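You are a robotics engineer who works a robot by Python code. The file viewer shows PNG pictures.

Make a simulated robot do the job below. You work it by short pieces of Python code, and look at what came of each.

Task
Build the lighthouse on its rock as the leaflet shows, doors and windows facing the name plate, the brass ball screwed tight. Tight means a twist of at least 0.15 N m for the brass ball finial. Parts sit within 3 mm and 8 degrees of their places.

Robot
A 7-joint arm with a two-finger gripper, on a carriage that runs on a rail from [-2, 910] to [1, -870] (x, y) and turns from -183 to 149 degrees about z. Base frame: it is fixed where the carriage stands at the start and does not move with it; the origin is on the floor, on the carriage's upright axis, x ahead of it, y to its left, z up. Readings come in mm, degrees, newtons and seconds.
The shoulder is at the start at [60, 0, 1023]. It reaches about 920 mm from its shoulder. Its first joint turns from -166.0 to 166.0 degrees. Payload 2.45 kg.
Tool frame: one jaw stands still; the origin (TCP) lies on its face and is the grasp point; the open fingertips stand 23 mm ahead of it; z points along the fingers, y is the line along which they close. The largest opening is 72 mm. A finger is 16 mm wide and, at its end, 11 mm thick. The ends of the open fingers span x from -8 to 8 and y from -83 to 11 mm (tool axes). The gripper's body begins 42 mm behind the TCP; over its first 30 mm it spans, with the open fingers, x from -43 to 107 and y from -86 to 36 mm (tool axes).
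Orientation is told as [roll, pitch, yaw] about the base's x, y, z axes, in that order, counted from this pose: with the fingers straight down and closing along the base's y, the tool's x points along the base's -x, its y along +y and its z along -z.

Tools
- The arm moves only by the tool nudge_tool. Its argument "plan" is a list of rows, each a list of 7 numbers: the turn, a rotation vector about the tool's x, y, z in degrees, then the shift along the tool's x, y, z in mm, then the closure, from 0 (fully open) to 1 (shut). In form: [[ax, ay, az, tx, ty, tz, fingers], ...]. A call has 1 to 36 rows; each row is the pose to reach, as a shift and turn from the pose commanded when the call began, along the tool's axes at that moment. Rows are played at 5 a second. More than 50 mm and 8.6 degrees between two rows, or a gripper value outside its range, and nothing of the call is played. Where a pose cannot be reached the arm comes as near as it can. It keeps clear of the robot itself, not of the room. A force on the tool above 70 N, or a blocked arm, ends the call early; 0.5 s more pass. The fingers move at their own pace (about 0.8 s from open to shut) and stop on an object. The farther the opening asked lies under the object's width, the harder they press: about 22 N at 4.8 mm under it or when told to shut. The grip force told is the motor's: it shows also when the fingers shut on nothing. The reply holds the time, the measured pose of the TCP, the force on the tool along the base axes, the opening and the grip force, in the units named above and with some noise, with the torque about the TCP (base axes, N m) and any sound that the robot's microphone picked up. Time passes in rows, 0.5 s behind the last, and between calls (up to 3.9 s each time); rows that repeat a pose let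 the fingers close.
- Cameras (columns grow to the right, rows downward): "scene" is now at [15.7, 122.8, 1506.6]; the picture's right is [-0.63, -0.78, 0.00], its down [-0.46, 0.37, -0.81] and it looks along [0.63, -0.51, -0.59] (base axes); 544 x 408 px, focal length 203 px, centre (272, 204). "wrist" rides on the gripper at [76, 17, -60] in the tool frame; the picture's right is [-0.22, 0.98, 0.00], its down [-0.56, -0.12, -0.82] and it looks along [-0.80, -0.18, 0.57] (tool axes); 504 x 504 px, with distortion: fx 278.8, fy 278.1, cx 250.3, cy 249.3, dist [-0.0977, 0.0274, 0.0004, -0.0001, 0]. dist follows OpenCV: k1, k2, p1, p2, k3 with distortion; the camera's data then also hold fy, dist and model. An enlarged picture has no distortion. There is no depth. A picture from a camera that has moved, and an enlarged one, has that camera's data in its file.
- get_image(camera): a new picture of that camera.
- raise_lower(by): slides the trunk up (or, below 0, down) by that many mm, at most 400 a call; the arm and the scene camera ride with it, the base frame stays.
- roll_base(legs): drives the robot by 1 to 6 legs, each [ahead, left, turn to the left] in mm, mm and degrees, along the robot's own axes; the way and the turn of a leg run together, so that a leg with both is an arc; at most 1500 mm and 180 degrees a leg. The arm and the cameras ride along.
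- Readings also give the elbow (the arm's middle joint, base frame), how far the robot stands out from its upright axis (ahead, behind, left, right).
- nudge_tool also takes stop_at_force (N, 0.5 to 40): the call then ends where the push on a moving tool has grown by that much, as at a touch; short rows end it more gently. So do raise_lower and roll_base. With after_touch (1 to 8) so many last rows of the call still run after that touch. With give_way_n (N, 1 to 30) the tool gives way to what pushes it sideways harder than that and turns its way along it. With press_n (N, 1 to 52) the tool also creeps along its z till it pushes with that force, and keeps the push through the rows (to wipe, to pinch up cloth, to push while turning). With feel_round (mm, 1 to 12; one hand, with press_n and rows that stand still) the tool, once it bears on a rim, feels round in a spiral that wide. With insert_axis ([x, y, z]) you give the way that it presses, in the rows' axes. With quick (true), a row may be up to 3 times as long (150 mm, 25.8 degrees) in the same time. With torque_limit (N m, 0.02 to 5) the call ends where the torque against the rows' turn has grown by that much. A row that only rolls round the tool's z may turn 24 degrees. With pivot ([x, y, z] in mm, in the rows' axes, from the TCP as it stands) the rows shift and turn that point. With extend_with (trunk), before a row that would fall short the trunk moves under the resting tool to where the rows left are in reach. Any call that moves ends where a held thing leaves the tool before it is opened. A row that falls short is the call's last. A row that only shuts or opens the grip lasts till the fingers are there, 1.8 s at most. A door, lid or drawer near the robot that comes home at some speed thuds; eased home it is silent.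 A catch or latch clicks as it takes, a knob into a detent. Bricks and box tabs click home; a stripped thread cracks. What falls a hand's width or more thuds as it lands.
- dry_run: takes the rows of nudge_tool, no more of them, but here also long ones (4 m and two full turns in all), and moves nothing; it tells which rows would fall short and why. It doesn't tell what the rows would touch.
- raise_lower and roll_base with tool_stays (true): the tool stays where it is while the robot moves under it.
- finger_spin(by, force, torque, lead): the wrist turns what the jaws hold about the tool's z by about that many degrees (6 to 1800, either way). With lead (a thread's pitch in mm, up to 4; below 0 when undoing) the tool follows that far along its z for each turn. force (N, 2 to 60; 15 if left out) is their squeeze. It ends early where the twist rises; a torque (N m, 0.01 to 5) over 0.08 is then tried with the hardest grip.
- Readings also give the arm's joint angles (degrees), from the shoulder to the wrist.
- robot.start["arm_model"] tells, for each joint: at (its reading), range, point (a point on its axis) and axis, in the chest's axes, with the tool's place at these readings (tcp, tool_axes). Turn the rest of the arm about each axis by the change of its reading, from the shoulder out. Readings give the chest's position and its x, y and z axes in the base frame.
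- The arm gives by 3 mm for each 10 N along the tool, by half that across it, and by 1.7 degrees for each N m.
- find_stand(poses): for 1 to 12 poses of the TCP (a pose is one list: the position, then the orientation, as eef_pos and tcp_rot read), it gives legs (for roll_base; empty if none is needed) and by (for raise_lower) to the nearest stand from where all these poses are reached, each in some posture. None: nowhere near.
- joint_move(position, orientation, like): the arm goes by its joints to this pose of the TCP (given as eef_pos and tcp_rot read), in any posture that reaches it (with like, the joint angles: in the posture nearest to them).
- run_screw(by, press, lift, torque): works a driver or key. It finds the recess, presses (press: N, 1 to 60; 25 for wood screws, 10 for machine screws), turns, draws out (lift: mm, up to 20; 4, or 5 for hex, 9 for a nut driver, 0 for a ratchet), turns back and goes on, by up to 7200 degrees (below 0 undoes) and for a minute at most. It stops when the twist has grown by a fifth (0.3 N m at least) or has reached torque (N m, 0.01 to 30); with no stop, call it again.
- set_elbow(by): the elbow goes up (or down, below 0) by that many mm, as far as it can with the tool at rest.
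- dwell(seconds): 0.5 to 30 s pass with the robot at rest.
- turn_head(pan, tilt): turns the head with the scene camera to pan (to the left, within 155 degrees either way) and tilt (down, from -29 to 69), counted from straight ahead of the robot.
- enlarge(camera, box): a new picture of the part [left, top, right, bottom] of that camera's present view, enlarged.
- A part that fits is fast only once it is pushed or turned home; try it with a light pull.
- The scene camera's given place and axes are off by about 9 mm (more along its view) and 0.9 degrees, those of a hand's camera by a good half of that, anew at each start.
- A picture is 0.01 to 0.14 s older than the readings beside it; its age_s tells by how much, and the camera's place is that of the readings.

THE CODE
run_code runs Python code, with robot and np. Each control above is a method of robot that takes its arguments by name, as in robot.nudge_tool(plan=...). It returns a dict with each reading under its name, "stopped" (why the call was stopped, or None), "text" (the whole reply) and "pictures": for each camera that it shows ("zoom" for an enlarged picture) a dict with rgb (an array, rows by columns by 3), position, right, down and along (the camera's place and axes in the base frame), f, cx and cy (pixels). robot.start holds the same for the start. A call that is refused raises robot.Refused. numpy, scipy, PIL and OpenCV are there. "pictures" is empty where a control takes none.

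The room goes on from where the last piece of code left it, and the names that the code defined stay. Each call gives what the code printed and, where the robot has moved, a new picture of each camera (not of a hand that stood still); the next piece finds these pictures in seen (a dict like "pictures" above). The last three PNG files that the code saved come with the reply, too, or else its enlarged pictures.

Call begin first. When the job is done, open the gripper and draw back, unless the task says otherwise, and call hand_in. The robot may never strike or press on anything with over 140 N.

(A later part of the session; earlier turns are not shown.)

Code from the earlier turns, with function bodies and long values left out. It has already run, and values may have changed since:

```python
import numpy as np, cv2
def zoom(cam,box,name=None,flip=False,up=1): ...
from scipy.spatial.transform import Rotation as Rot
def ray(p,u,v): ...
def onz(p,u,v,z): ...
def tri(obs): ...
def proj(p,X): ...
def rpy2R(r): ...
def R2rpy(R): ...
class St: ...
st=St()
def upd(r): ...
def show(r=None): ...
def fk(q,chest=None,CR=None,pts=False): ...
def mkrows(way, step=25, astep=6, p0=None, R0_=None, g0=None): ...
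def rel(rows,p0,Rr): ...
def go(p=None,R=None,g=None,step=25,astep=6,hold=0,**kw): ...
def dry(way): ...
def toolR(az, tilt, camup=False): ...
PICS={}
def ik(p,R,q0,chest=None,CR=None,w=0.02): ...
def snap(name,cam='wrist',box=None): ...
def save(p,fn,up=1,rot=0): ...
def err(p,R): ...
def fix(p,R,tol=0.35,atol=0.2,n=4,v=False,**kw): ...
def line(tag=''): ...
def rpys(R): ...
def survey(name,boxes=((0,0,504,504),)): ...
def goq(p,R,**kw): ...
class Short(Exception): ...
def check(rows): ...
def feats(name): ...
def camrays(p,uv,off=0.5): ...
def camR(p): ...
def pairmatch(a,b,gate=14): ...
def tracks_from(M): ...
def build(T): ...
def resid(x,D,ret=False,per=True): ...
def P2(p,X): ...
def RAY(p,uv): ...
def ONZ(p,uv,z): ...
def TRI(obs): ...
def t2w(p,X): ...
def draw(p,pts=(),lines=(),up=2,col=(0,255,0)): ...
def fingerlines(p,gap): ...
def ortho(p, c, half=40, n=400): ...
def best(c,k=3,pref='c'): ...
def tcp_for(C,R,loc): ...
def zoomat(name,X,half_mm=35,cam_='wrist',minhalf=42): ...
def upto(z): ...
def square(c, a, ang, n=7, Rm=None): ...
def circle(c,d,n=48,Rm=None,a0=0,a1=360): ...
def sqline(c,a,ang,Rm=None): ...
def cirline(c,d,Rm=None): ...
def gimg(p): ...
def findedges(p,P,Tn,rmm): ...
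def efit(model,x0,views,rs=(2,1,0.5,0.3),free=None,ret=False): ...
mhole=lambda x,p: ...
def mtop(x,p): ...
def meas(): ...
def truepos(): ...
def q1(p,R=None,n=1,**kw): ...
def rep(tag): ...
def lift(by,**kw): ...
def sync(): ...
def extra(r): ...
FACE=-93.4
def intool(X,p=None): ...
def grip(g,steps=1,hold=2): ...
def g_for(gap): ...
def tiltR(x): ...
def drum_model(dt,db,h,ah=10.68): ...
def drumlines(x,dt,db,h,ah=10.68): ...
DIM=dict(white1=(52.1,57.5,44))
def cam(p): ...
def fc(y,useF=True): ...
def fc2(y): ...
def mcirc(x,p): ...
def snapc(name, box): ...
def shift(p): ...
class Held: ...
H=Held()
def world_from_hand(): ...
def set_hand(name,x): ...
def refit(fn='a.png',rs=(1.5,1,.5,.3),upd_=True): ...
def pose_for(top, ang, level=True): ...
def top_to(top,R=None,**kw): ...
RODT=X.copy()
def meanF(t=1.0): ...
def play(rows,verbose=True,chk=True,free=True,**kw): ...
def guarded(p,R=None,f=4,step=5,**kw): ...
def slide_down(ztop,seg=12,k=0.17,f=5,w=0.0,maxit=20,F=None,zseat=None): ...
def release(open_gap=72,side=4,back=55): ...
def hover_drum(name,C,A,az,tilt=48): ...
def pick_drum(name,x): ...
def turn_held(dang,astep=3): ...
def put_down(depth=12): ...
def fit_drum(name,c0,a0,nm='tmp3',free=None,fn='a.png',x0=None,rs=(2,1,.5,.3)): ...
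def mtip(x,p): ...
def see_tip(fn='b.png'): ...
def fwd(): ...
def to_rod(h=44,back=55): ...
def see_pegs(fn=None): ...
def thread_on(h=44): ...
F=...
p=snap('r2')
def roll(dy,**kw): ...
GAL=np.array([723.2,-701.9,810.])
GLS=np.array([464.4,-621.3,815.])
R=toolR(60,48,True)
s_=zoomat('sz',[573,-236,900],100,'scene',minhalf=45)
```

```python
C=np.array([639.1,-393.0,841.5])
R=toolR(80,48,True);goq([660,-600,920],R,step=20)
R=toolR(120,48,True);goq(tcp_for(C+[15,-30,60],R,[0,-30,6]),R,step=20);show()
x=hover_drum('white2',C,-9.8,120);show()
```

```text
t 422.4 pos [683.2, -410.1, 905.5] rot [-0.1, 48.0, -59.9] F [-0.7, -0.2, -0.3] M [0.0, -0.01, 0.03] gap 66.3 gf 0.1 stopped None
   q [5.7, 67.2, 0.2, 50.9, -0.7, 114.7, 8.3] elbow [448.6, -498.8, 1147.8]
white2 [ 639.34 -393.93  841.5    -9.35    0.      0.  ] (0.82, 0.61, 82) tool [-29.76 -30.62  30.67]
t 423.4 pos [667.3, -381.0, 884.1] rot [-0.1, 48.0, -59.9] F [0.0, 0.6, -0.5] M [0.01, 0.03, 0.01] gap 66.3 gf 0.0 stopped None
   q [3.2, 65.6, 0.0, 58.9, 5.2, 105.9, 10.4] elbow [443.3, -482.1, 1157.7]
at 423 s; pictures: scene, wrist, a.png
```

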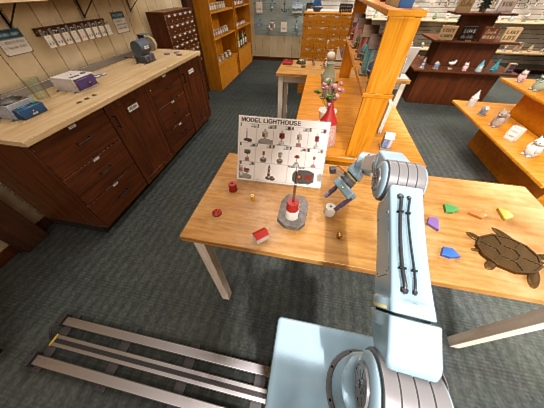

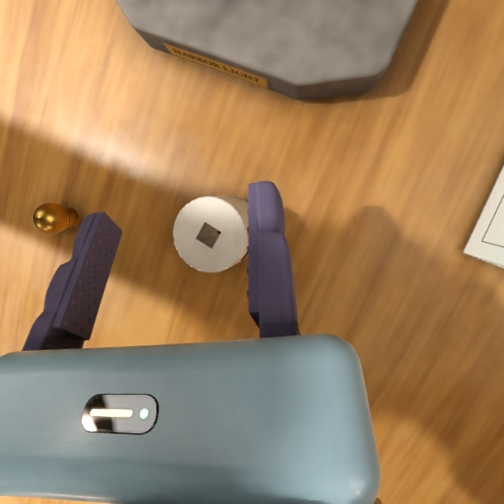

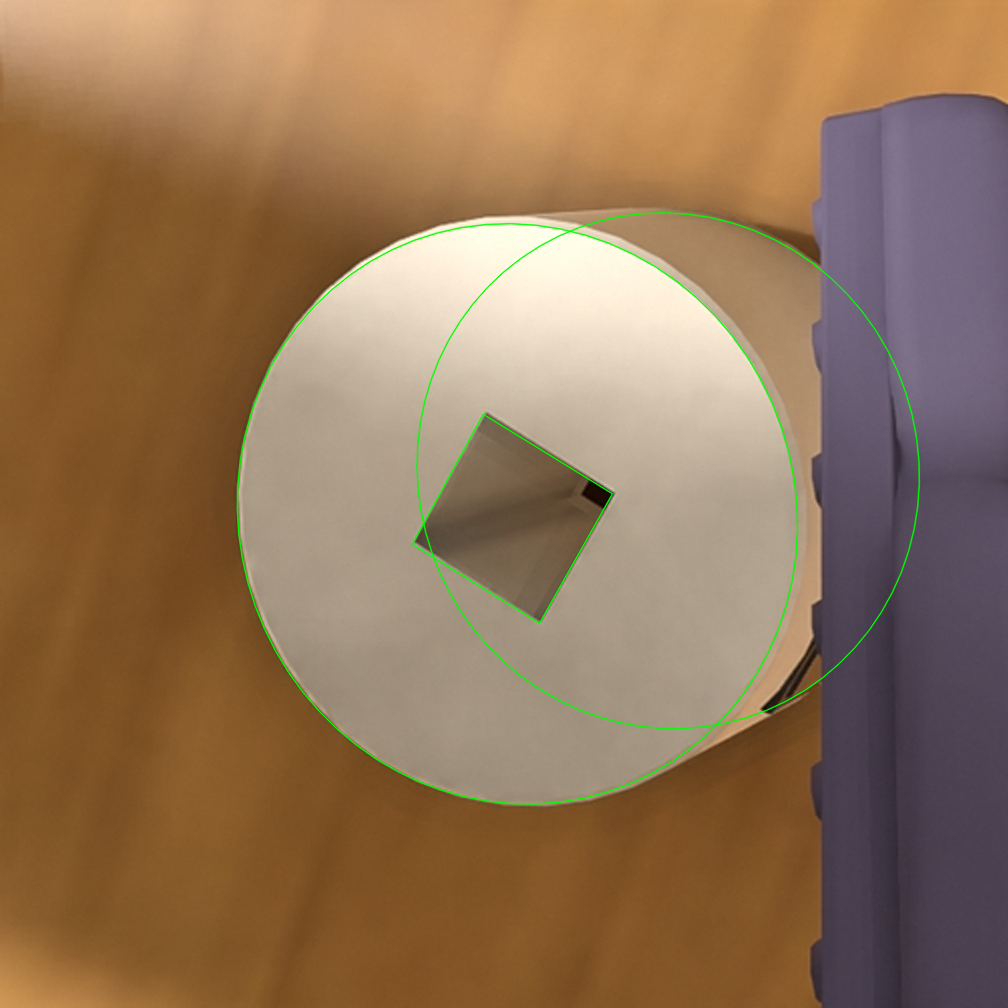

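```python
DIM.update(white2=(41.0,46.5,43),redB=(35.4,41.0,43))
x=hover_drum('white2',C,-9.5,124)
x=pick_drum('white2',x)
assert st.last['finger_gap']>40
q1(st.p+[0,0,10]);goq(st.p+[0,0,40],st.R,step=10)
turn_held(FACE-x[3]);x=refit(None,upd_=False)
to_rod()
x=refit('a.png',upd_=False);t=see_tip();see_pegs()
```

```text
white2 [ 638.72 -392.32  841.5   -10.09    0.      0.  ] (0.57, 0.67, 82) tool [-29.06 -29.92  30.99]
white2 [ 639.3  -392.74  841.66   -9.88    0.      0.  ] (0.37, 0.87, 90) tool [  7.32 -27.97  -1.32]
adjust [-0.86 -4.66  0.03]
grip 0.32499999999999996 gap 48.4 gf 0.0 F [-0.4, 0.6, 0.4] mean force: [-0.04, 0.16, -0.04]
grip 0.4916666666666667 gap 43.6 gf 21.7 F [-0.2, 1.0, -0.5] mean force: [-0.01, -0.28, 0.0]
white2 [ 639.59 -391.2   846.89   -9.85    0.      0.  ] (0.33, 0.8, 81) tool [  9.51 -21.99  -1.19]
gap 43.6 F [-0.16  0.22 -0.46]
white2 [ 638.3  -392.44  898.75  -93.14   -0.28   -0.05] (0.22, 0.98, 81) tool [  9.81 -21.81  -1.54]
t 451.1 pos [541.3, -292.5, 1076.1] rot [0.0, 48.1, -139.5] F [-0.4, 0.1, -0.3] M [0.01, 0.0, -0.01] gap 43.6 gf 21.5 stopped None
   q [-22.9, 14.6, -12.7, 122.6, 87.0, 27.7, 60.2] elbow [192.1, -415.5, 1407.7]
white2 [ 531.24 -272.38 1084.37  -93.29   -0.24   -0.21] (0.24, 0.89, 81) tool [  9.77 -21.83  -1.49]
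tip [ 572.3  -235.84 1068.92] (0.19, 0.92, 24) in cmd frame [ 571.88 -235.34 1068.88]
pegs [ 636.25 -239.54  826.5   664.35 -241.28  826.5 ] 28.151483116261023 -3.5499513229039144
at 451 s; pictures: scene, wrist, a.png, b.png
```

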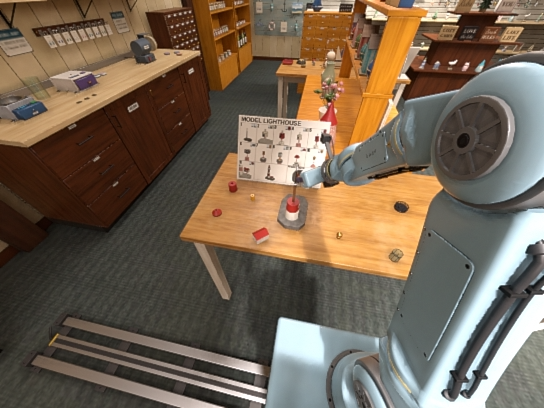

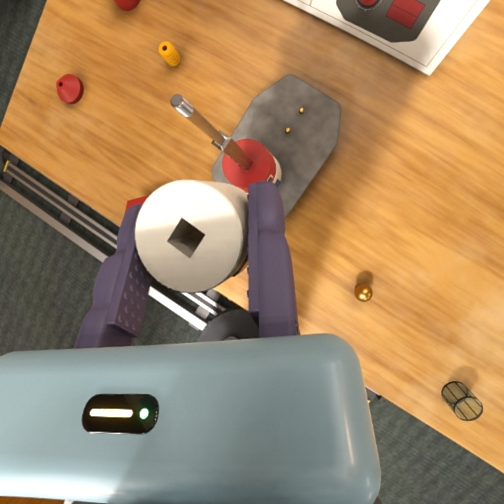

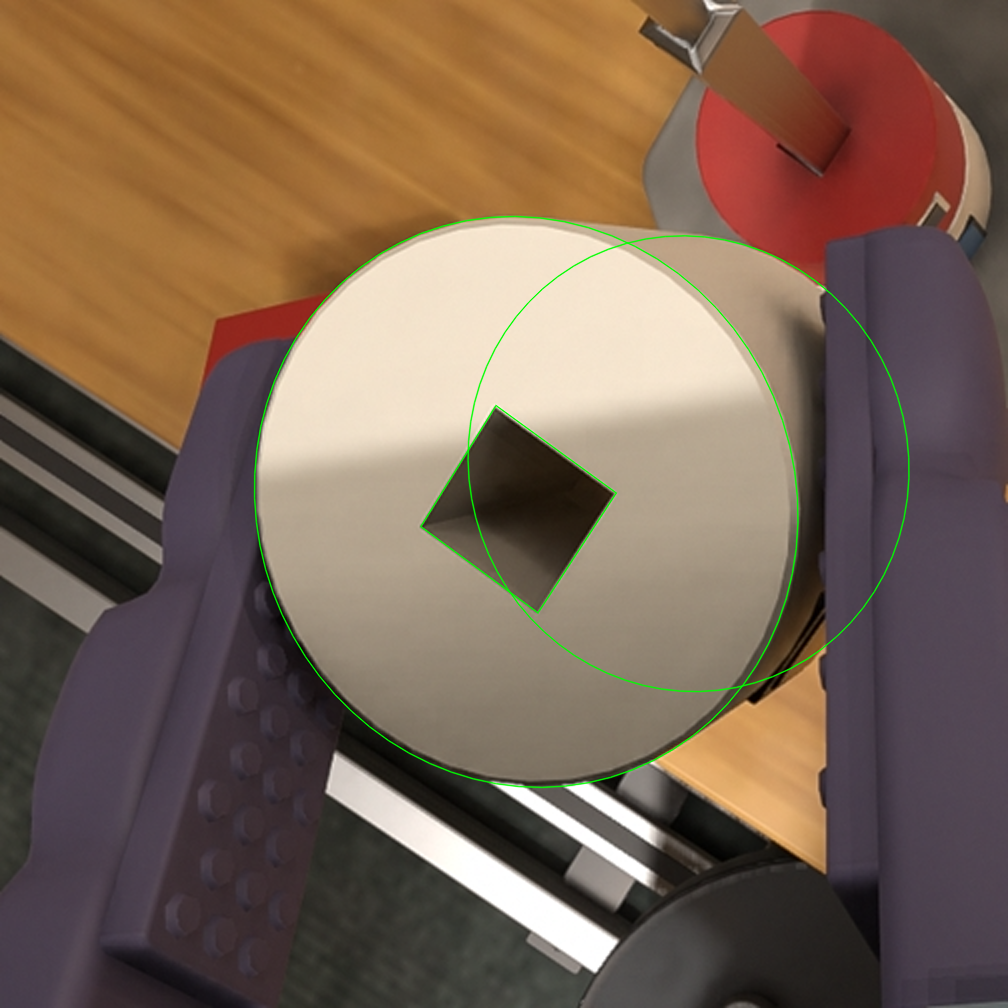

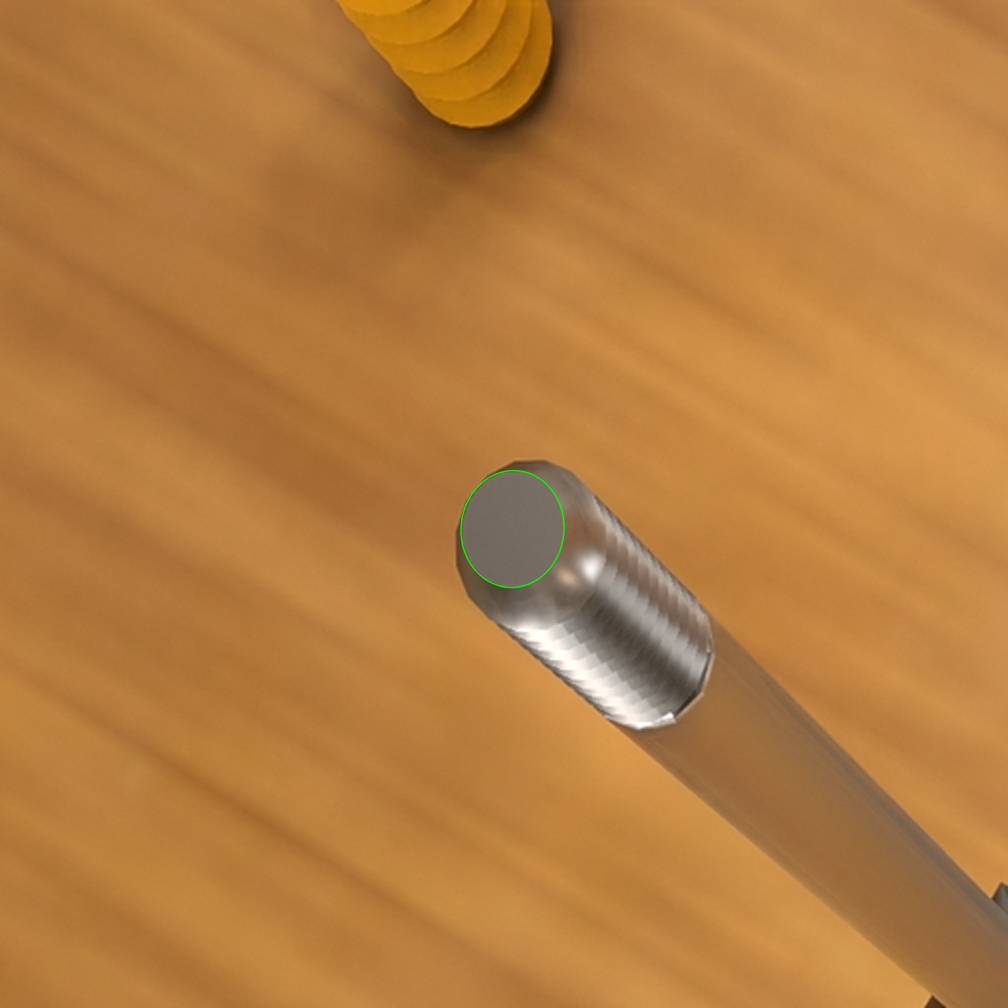

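```python
RODT[:2]=[572.7,-235.9]
r=thread_on()
if not r['stopped']:
    F=slide_down(962,w=0.5,seg=14,f=5,zseat=951.5)
    if (st.p+st.R@H.c)[2]<963: F=slide_down(945,w=0.5,seg=7,f=4,F=F,zseat=951.5)
    x=refit('a.png',upd_=False);show()
```

```text
white2 [ 572.91 -236.28 1064.39  -93.1    -0.26   -0.  ] (0.24, 0.96, 81) tool [  9.72 -21.84  -1.46]
tip [ 572.63 -235.73 1068.92] (0.47, 0.79, 24) in cmd frame [ 572.46 -235.54 1067.91]
tip-hole [-0.29  0.55  4.53]
top cmd [ 572.72 -235.93 1049.06] read [ 571.96 -236.13 1048.45] F [-0.09  0.19 -0.33] gap 43.6 
top cmd [ 572.72 -235.93 1035.06] read [ 571.96 -235.73 1036.45] F [ 0.07  0.12 -0.41] gap 43.6 
top cmd [ 572.72 -235.93 1021.06] read [ 573.26 -236.93 1022.15] F [-0.23 -0.06 -0.29] gap 43.6 
top cmd [ 572.72 -235.93 1007.06] read [ 572.7  -235.91 1008.75] F [-0.14  0.37 -0.09] gap 43.6 
top cmd [ 572.72 -235.93  993.06] read [ 572.7  -236.61  993.75] F [-0.14  0.35 -0.08] gap 43.6 
top cmd [ 572.72 -235.93  979.06] read [ 572.36 -235.13  978.45] F [ 0.06  0.24 -0.58] gap 43.6 
top cmd [ 572.72 -235.93  965.06] read [ 573.66 -237.03  965.25] F [ 0.15 -0.27 -0.21] gap 43.6 
top cmd [ 572.72 -235.93  962.  ] read [ 573.06 -237.13  962.15] F [ 0.43  0.06 -0.3 ] gap 43.6 
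reached
top cmd [ 572.72 -235.93  955.  ] read [ 573.86 -236.33  955.75] F [-0.59  0.03 -0.57] gap 43.6 
top cmd [ 572.72 -235.93  951.58] read [ 572.55 -236.74  951.56] F [ 0.11 -0.26  0.52] gap 43.6 STOP
bears
white2 [ 572.63 -236.88  951.91  -91.9    -0.01    0.08] (0.23, 0.87, 62) tool [  9.75 -21.83  -1.45]
t 478.3 pos [582.7, -257.0, 943.7] rot [0.0, 48.0, -139.4] F [0.6, 0.1, 0.0] M [0.0, -0.01, -0.02] gap 43.6 gf 21.6 stopped None
   q [-27.8, 35.0, -15.9, 119.8, 118.4, 37.7, 26.7] elbow [299.6, -351.6, 1337.8]
at 478 s; pictures: scene, wrist, b.png, a.png
```

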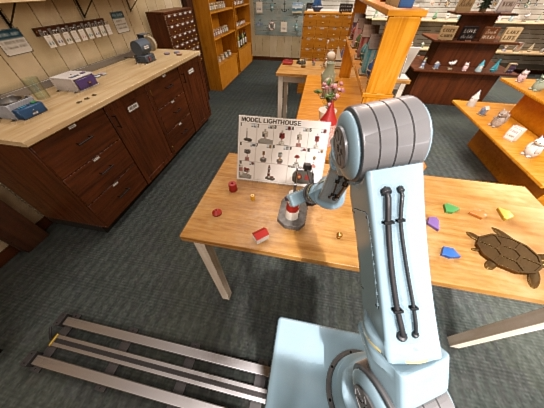

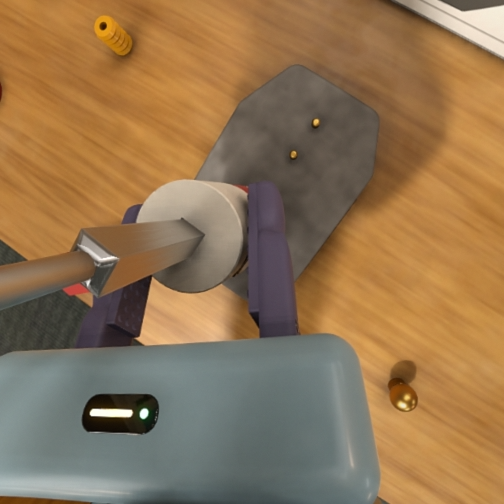

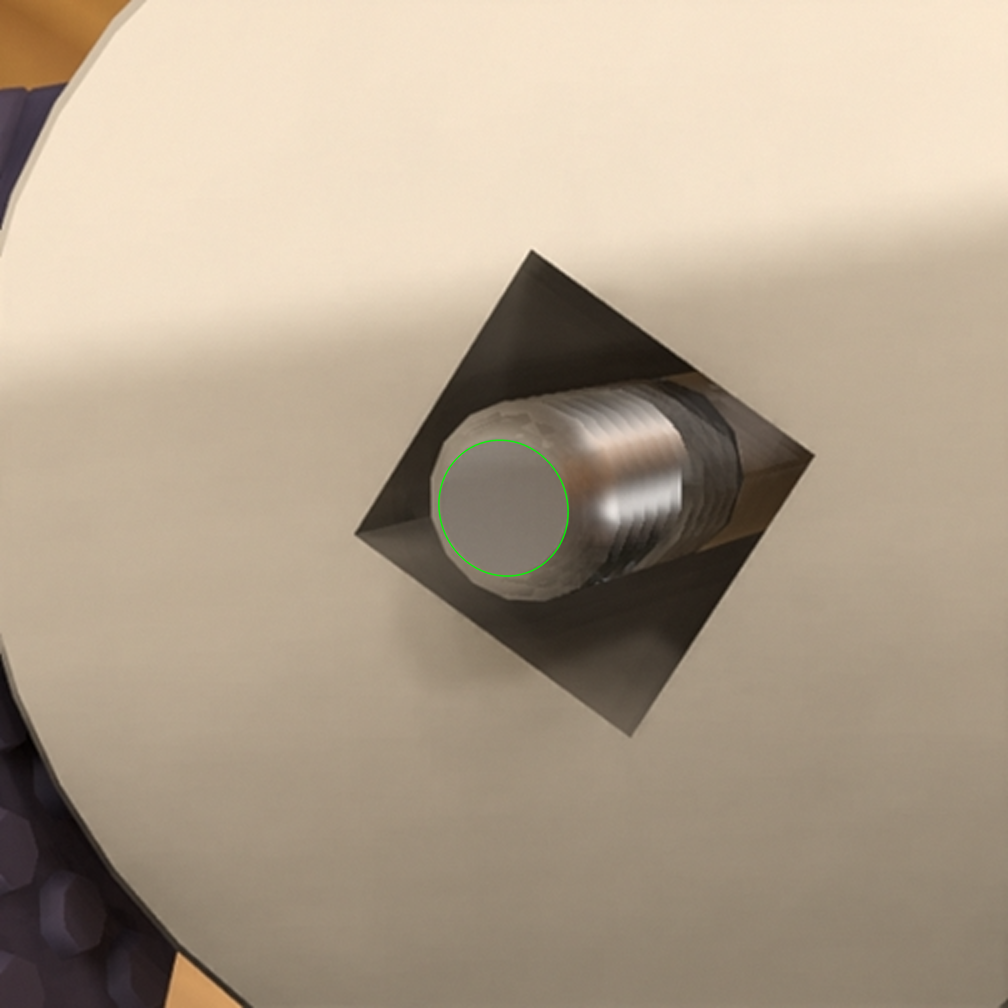

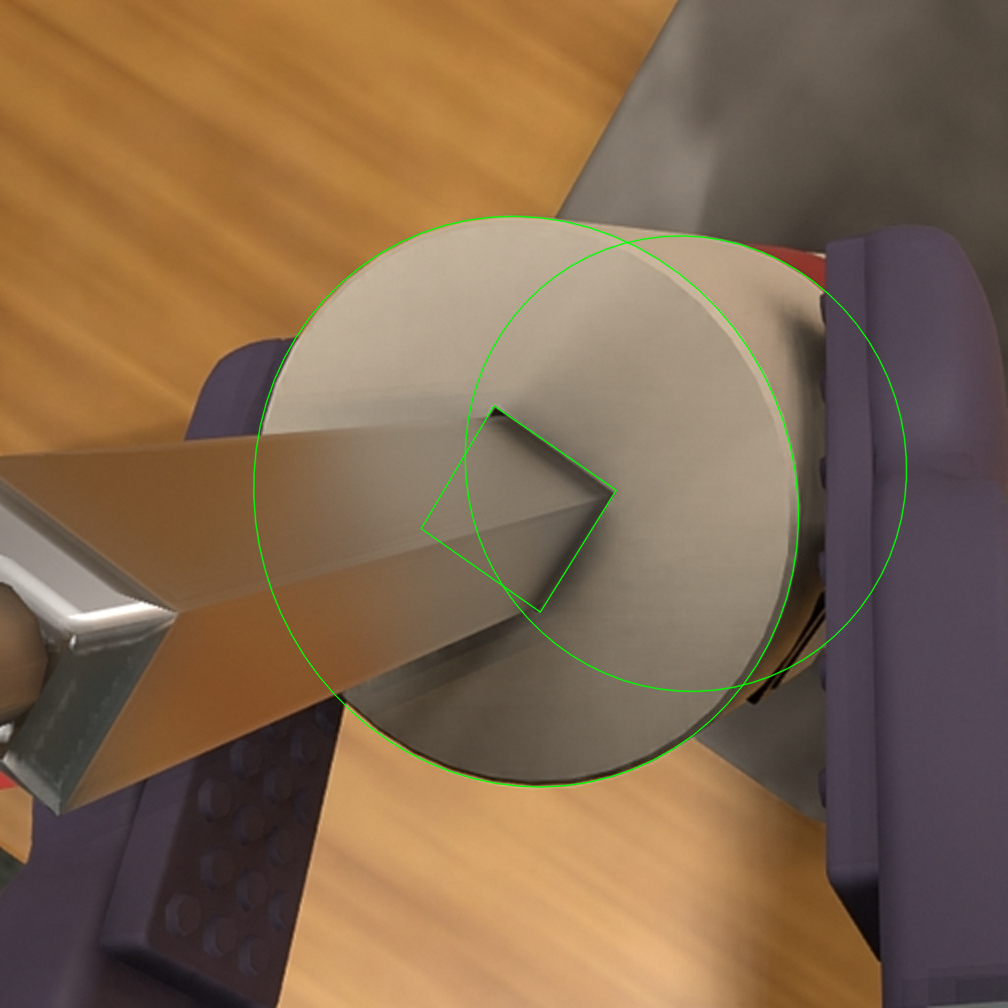

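```python
release(open_gap=60);show()
p=snap('r3');save(p,'b.png',2)
goq([450,-380,1010],toolR(55,48,True),step=20);show()
roll(470)
upd(robot.turn_head(pan=-5,tilt=48))
C=np.array([697.4,63.9,841.3])
goq([600,60,980],toolR(65,48,True),step=20)
x=hover_drum('redB',C,65.8,78);show()
```

```text
grip 0.16666666666666663 gap 60.1 gf 0.1 F [0.1, 0.6, 0.1] mean force: [0.26, -0.26, 0.01]
t 483.5 pos [554.7, -284.8, 979.9] rot [-0.1, 48.1, -139.4] F [0.2, -0.4, 0.2] M [-0.01, 0.03, 0.02] gap 60.1 gf 0.1 stopped None
   q [-25.5, 27.5, -16.0, 125.5, 113.2, 36.9, 28.8] elbow [262.6, -375.4, 1365.3]
t 485.6 pos [448.8, -378.3, 1012.3] rot [0.2, 48.2, -125.1] F [0.1, -0.9, -1.4] M [-0.01, 0.01, -0.02] gap 60.1 gf 0.1 stopped None
   q [-10.3, 14.7, -17.5, 140.3, 81.0, 52.0, 22.1] elbow [199.5, -448.8, 1403.3]
None  [-0.8, 3.7, 0.6] [-0.6, 1.4, 1025.5] [[0.9999, 0.0109, 0.0001], [-0.0109, 0.9999, 0.0001], [-0.0001, -0.0001, 1.0]]
t 488.5 pos [446.0, 90.3, 1011.4] rot [0.1, 48.1, -124.7] F [-1.2, -0.8, 0.2] M [-0.01, 0.03, 0.03] gap 60.1 gf 0.1 stopped None
   q [-10.4, 14.7, -17.5, 140.2, 81.0, 51.9, 22.2] elbow [196.4, 18.0, 1406.6]
redB [697.21  64.03 841.3   65.61   0.     0.  ] (0.93, 0.52, 83) tool [-28.08 -28.31  33.53]
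t 495.2 pos [723.7, 52.3, 884.6] rot [-0.1, 47.7, -102.2] F [0.4, 0.2, -0.1] M [-0.01, -0.03, 0.02] gap 60.1 gf 0.1 stopped None
   q [1.7, 61.0, -12.2, 70.6, 44.9, 79.1, 33.5] elbow [431.5, -10.2, 1187.4]
at 495 s; pictures: scene, wrist, b.png, a.png
```

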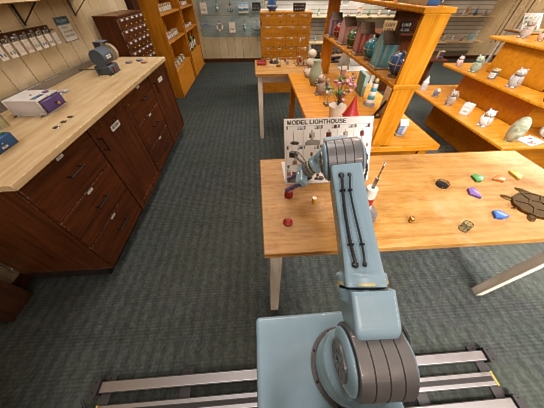

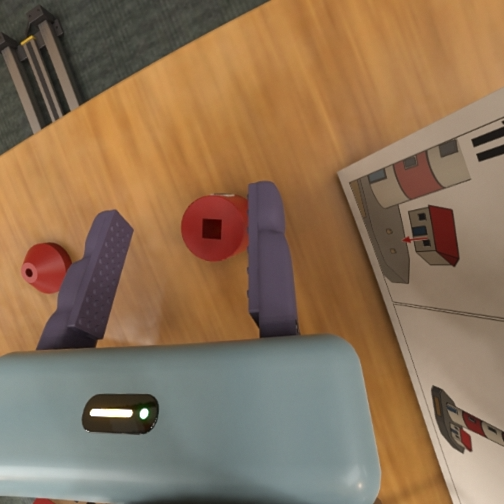

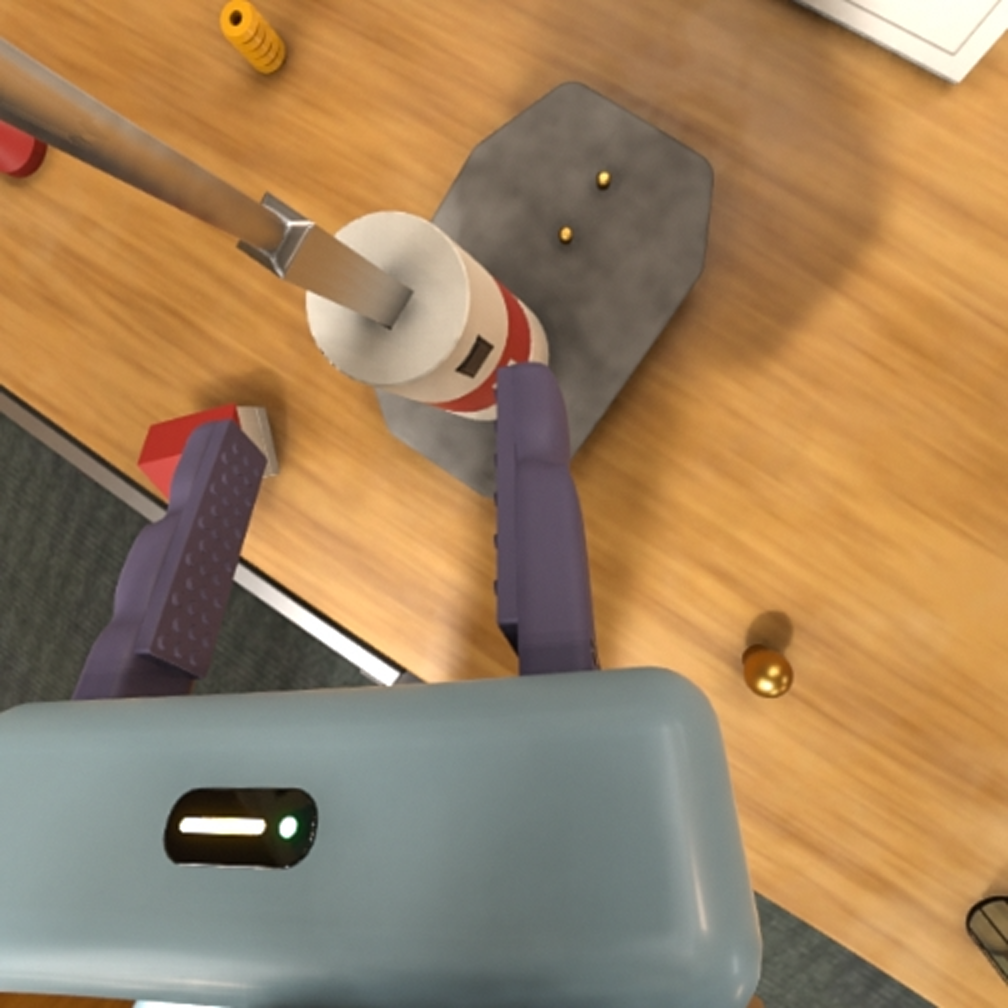

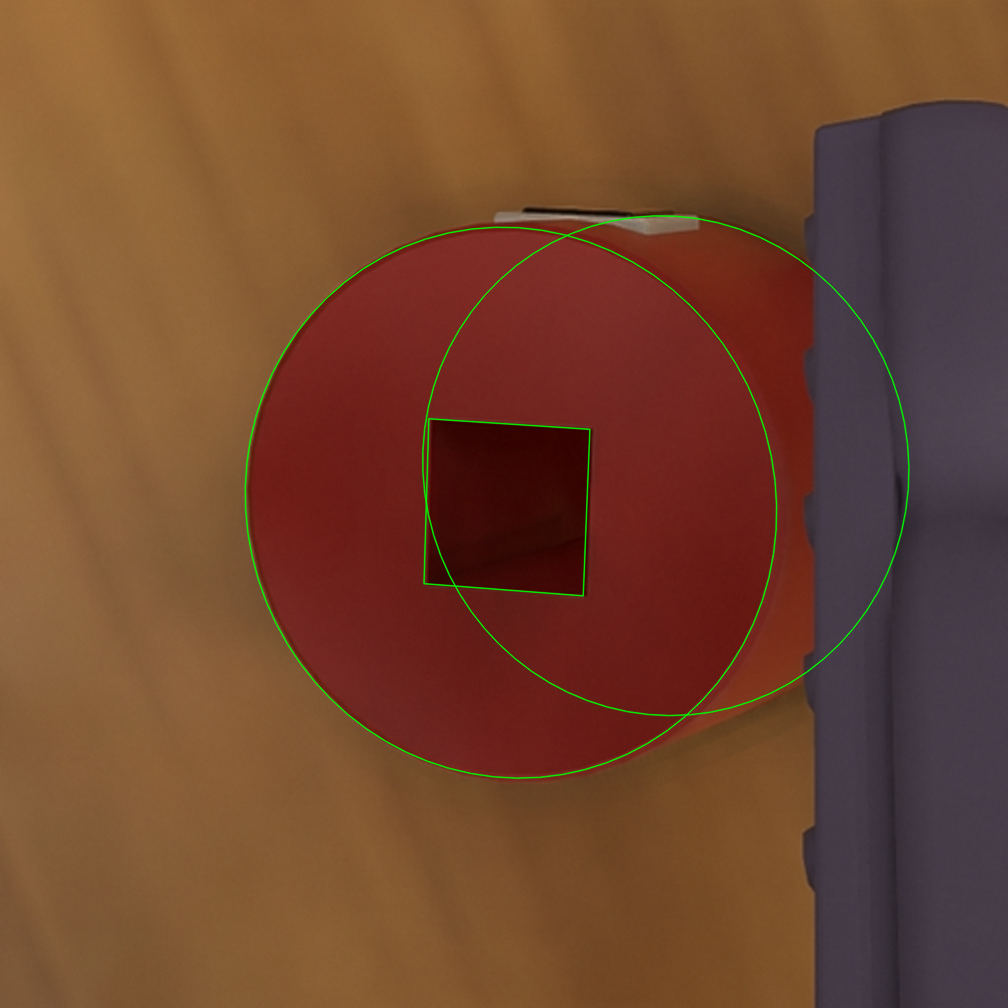

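```python
DIM.update(redB=(35.7,41.1,43))
x=pick_drum('redB',x)
assert st.last['finger_gap']>35
q1(st.p+[0,0,10])
def carry(top,az,tilt=48,step=12,astep=3):
    R=toolR(az,tilt,True);top0=st.p+st.R@H.c;rv=Rot.from_matrix(R@st.R.T).as_rotvec()
    n=int(np.ceil(max(np.linalg.norm(np.array(top)-top0)/step,np.degrees(np.linalg.norm(rv))/astep,1)));rows=[]
    for k in range(1,n+1):
        Rk=Rot.from_rotvec(rv*k/n).as_matrix()@st.R;tk=top0+(np.array(top)-top0)*k/n
        rows.append((tk-Rk@H.c,Rk,st.grip))
    return play(rows,verbose=False)
carry([690,64,925],78);carry([470,40,925],60);show()
carry([450,-287,925],30);carry([450,-287,850],0);show()
x=refit('b.png',upd_=False)
put_down(14);show()
```

```text
redB [697.06  63.3  841.55  65.8    0.     0.  ] (0.26, 0.91, 91) tool [  8.55 -25.96  -0.58]
adjust [ 0.41 -5.3   0.82]
grip 0.398611111111111 gap 42.8 gf 0.1 F [-0.2, -0.6, 0.1] mean force: [0.05, -0.12, -0.17]
grip 0.5652777777777778 gap 37.9 gf 21.2 F [-0.9, -0.3, -0.4] mean force: [-0.21, 0.11, 0.09]
redB [697.93  62.79 848.66  65.79   0.     0.  ] (0.17, 0.84, 81) tool [  8.54 -18.82  -3.19]
gap 37.9 F [ 0.03 -0.05 -0.25]
t 511.0 pos [484.3, 26.3, 916.8] rot [-0.1, 48.2, -120.0] F [0.2, -0.2, -0.5] M [0.0, -0.03, -0.01] gap 37.9 gf 21.1 stopped None
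   q [4.9, 33.6, -12.7, 132.6, 76.2, 61.8, 3.4] elbow [312.7, -26.5, 1340.5]
t 519.8 pos [445.4, -306.9, 841.8] rot [-0.2, 48.0, -179.9] F [-0.1, 0.0, 0.7] M [0.0, -0.01, -0.03] gap 37.9 gf 21.1 stopped None
   q [29.5, 49.9, -27.8, 126.3, 100.4, 71.4, 2.7] elbow [343.7, -175.2, 1257.3]
redB [ 448.69 -288.11  850.4   -11.72   -0.14   -0.32] (0.28, 0.98, 81) tool [  8.61 -18.8   -3.22]
STOPPED stopped in row 8: the force on the tool changed by as much as was aske [ 448.  -306.5  833.2] [0.3, -0.3, 0.2]
[-0.01  0.08  0.12]
t 523.0 pos [446.5, -307.9, 833.7] rot [-0.2, 48.0, -179.9] F [0.0, 0.5, 0.9] M [-0.01, -0.05, -0.01] gap 37.9 gf 21.2 stopped None
   q [29.8, 51.1, -27.4, 125.9, 100.9, 72.0, 1.8] elbow [345.3, -175.8, 1253.2]
at 523 s; pictures: scene, wrist, a.png, b.png
```

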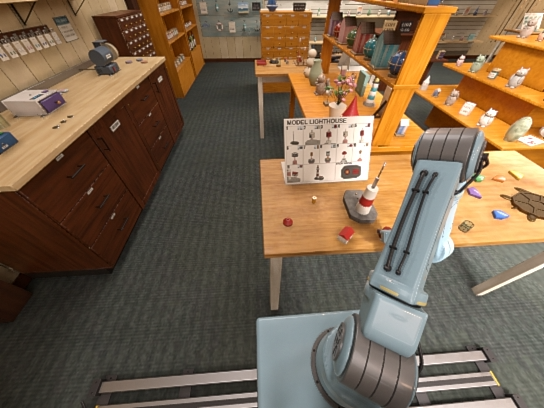

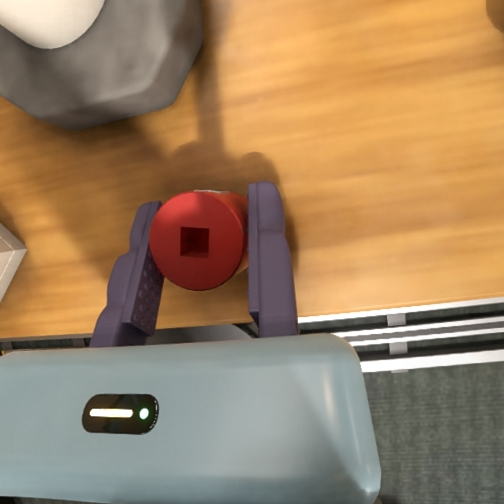

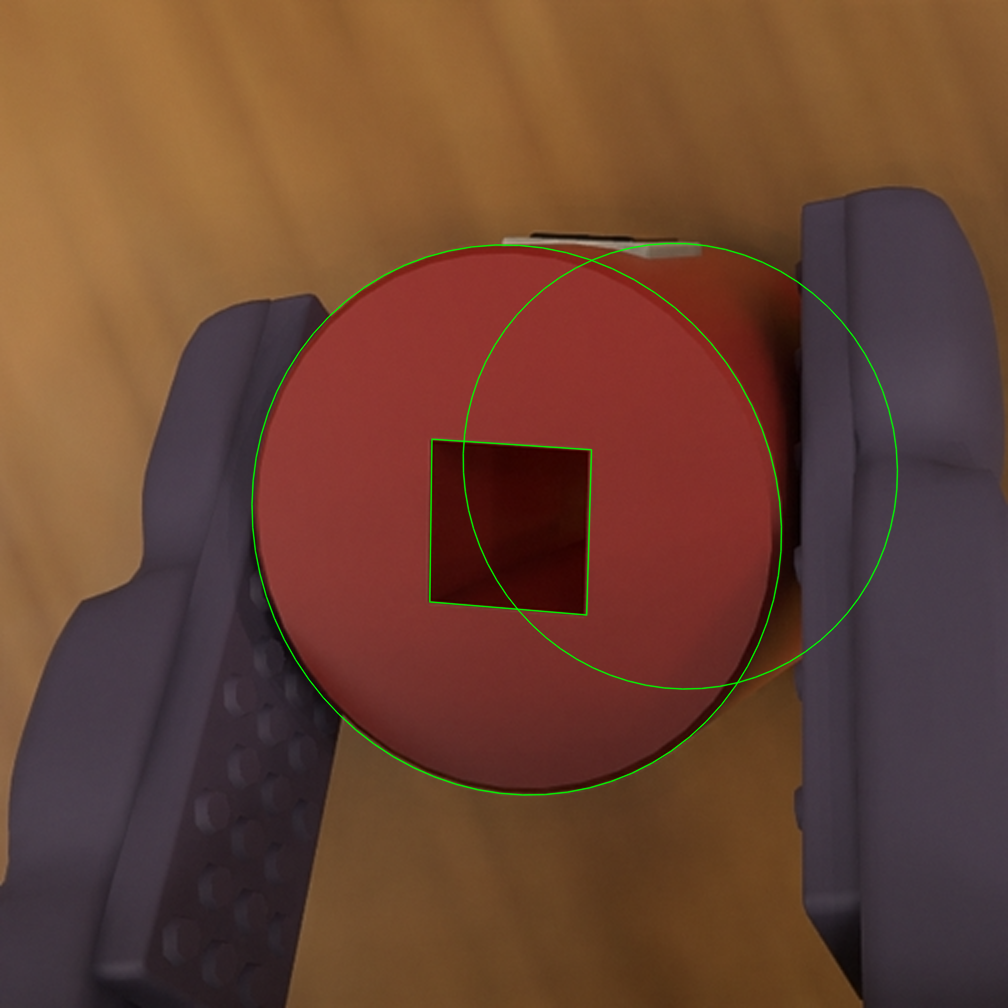

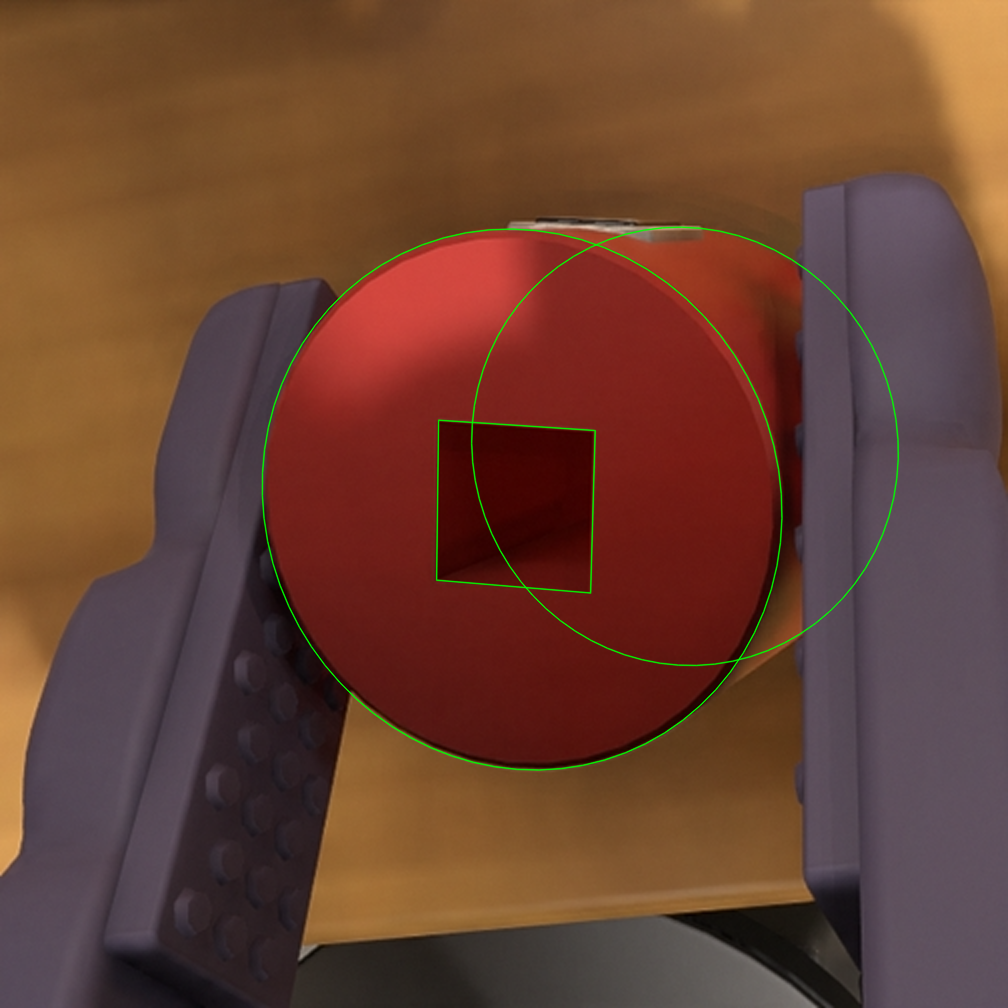

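```python
x=refit(None,upd_=False);C=np.array([x[0],x[1],841.3]);A=x[3]
grip(g_for(58),steps=3,hold=3)
guarded(st.p+st.R@[0,6,0],step=2);guarded(st.p+[0,0,50])
for az in (25,50,75,100):
    R=toolR(az,48,True);goq(tcp_for(C+[0,0,42],R,[0,-27,6]),R,step=15,astep=5)
x=hover_drum('redB',C,A,121);show()
x=pick_drum('redB',x)
assert st.last['finger_gap']>35
q1(st.p+[0,0,10])
turn_held(FACE-x[3]);x=refit(None,upd_=False)
to_rod()
x=refit('a.png',upd_=False);t=see_tip();see_pegs()
```

```text
redB [ 449.86 -289.11  842.29  -11.84   -0.18   -0.07] (0.25, 0.95, 81) tool [  8.66 -18.8   -3.16]
grip 0.19444444444444442 gap 58.6 gf 0.1 F [-0.2, -0.6, -0.9] mean force: [0.0, 0.02, 0.06]
redB [ 449.59 -288.17  841.3   -12.49    0.      0.  ] (0.4, 0.69, 81) tool [-28.39 -26.81  35.86]
t 535.5 pos [476.3, -280.8, 886.5] rot [0.3, 47.9, -58.5] F [0.4, 0.0, -0.7] M [-0.03, 0.02, 0.0] gap 58.6 gf 0.0 stopped None
   q [38.4, 58.7, -2.9, 74.5, -21.6, 114.5, -25.5] elbow [348.6, -224.5, 1202.1]
redB [ 449.75 -287.12  841.45  -12.46    0.      0.  ] (0.2, 0.75, 91) tool [  8.45 -25.33  -2.33]
adjust [ 0.29 -4.72 -0.96]
grip 0.398611111111111 gap 43.3 gf 0.0 F [0.4, -0.4, -0.5] mean force: [-0.11, -0.2, 0.03]
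grip 0.5652777777777778 gap 37.9 gf 21.6 F [0.7, -0.4, 0.0] mean force: [0.12, 0.01, 0.04]
redB [ 449.5  -286.93  849.34  -12.3     0.      0.  ] (0.25, 0.9, 81) tool [  8.2  -18.93  -2.28]
gap 37.9 F [-0.04 -0.14  0.06]
redB [ 451.04 -288.48  858.35  -93.35    0.18   -0.35] (0.3, 0.94, 81) tool [  8.25 -19.    -2.24]
t 559.9 pos [539.8, -288.4, 1077.4] rot [0.0, 48.3, -140.0] F [-0.6, -0.3, 0.0] M [-0.01, -0.03, 0.02] gap 37.9 gf 21.4 stopped None
   q [32.1, 32.9, -20.4, 93.0, 39.2, 86.1, 35.3] elbow [268.2, -140.9, 1344.3]
redB [ 530.53 -271.38 1085.13  -92.93   -0.1    -0.4 ] (0.3, 0.96, 81) tool [  8.33 -18.99  -2.28]
tip [ 572.77 -235.32 1068.92] (0.26, 0.83, 24) in cmd frame [ 572.76 -235.09 1067.97]
pegs [ 636.78 -239.3   826.5   664.98 -241.03  826.5 ] 28.260091677023144 -3.5267617623604206
at 560 s; pictures: scene, wrist, a.png, b.png
```

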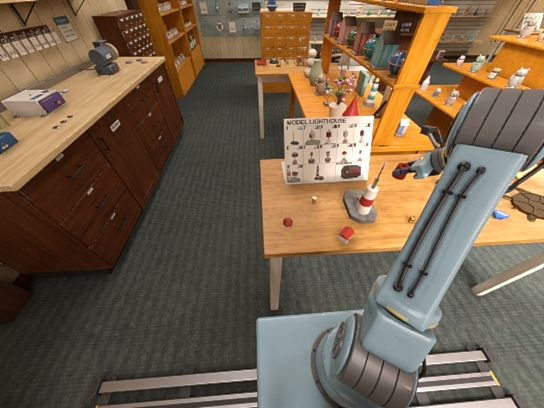

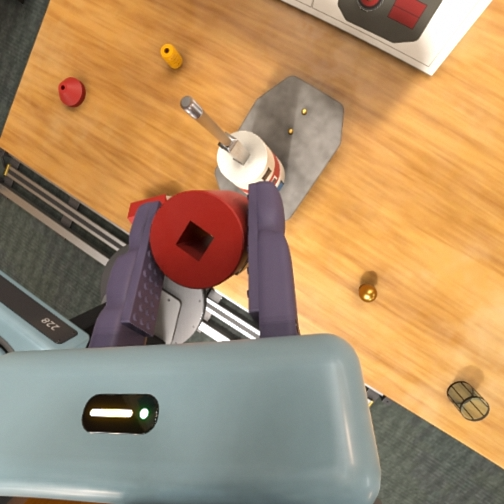

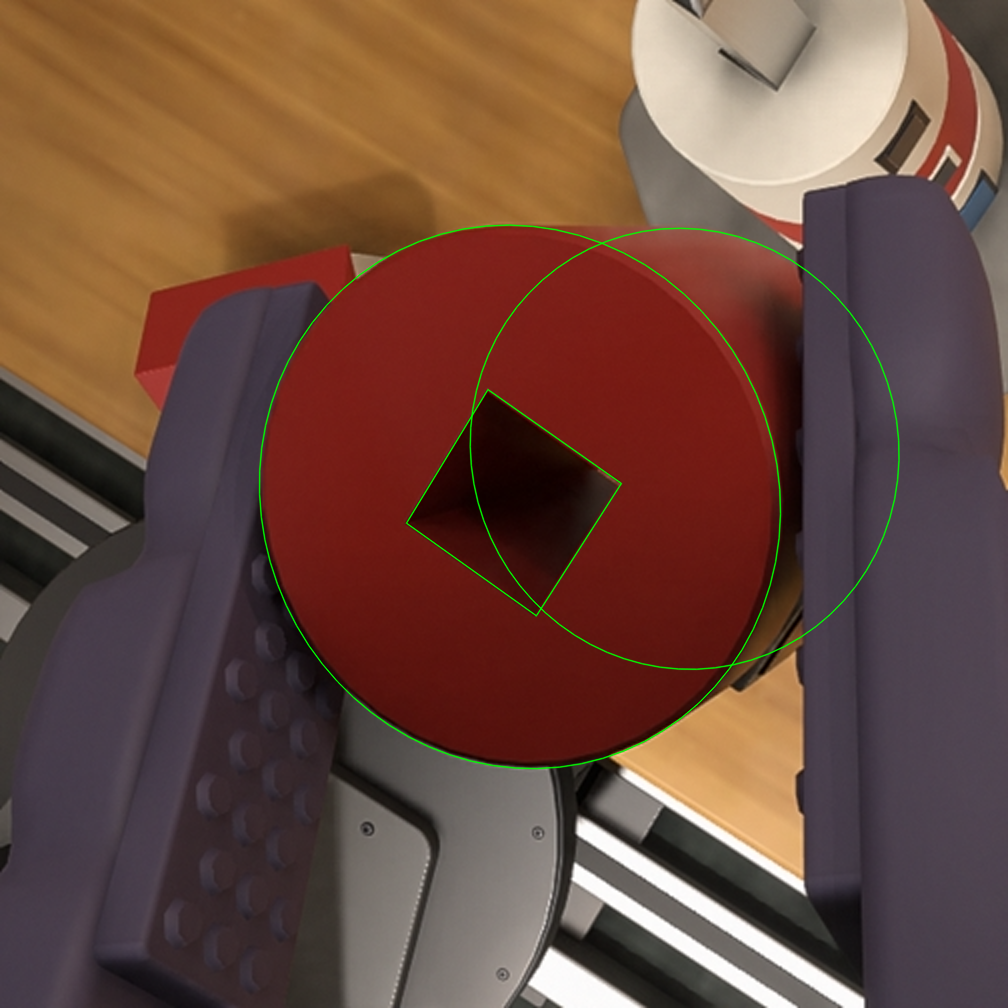

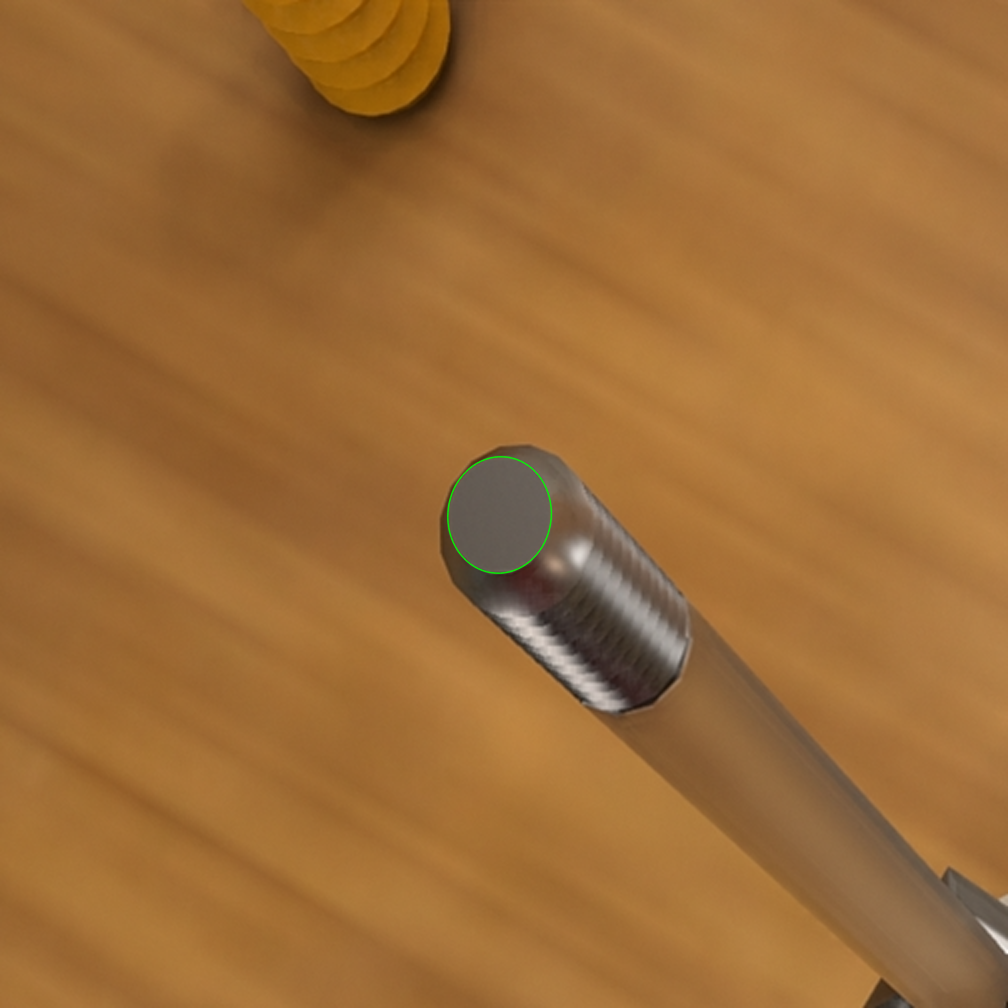

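```python
RODT[:2]=[572.7,-235.7]
r=thread_on()
if not r['stopped']:
    F=slide_down(1004,w=0.3,seg=14,f=5,zseat=994.5)
    if (st.p+st.R@H.c)[2]<1005: F=slide_down(988,w=0.3,seg=7,f=4,F=F,zseat=994.5)
    x=refit('a.png',upd_=False);show()
```

```text
redB [ 572.65 -237.16 1062.69  -93.17   -0.     -0.33] (0.35, 0.98, 81) tool [  8.29 -19.01  -2.26]
tip [ 572.68 -237.25 1068.92] (0.22, 1.0, 24) in cmd frame [ 572.74 -235.88 1069.2 ]
tip-hole [ 0.03 -0.09  6.23]
top cmd [ 572.69 -235.89 1048.89] read [ 572.9  -237.99 1048.14] F [-0.08 -0.26 -0.28] gap 37.9 
top cmd [ 572.69 -235.89 1034.89] read [ 573.03 -237.27 1035.44] F [-0.49  0.42 -0.34] gap 37.9 
top cmd [ 572.69 -235.89 1020.89] read [ 572.2  -236.29 1022.14] F [ 0.2  -0.34 -0.82] gap 37.9 
top cmd [ 572.69 -235.89 1006.89] read [ 574.33 -236.68 1007.35] F [-2.97  1.08  1.58] gap 37.9 
top cmd [ 572.19 -235.7  1004.  ] read [ 573.9  -235.89 1003.54] F [-0.18  0.   -0.18] gap 37.9 
reached
top cmd [ 572.19 -235.7   997.  ] read [ 572.4  -236.59  996.04] F [-0.12 -0.38 -0.31] gap 37.9 
top cmd [ 572.19 -235.7   992.41] read [ 573.54 -235.66  992.43] F [ 0.31 -2.43  0.24] gap 37.9 STOP
bears
redB [ 573.61 -235.5   992.43  -99.41    0.1     0.06] (0.29, 0.75, 77) tool [  8.31 -19.01  -2.16]
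t 580.7 pos [582.8, -252.6, 984.8] rot [0.0, 48.2, -140.1] F [0.4, -2.8, 0.2] M [-0.02, 0.04, 0.0] gap 37.9 gf 21.2 stopped None
   q [26.7, 40.9, -19.8, 96.4, 51.9, 76.4, 30.8] elbow [312.8, -137.4, 1308.9]
at 581 s; pictures: scene, wrist, b.png, a.png
```

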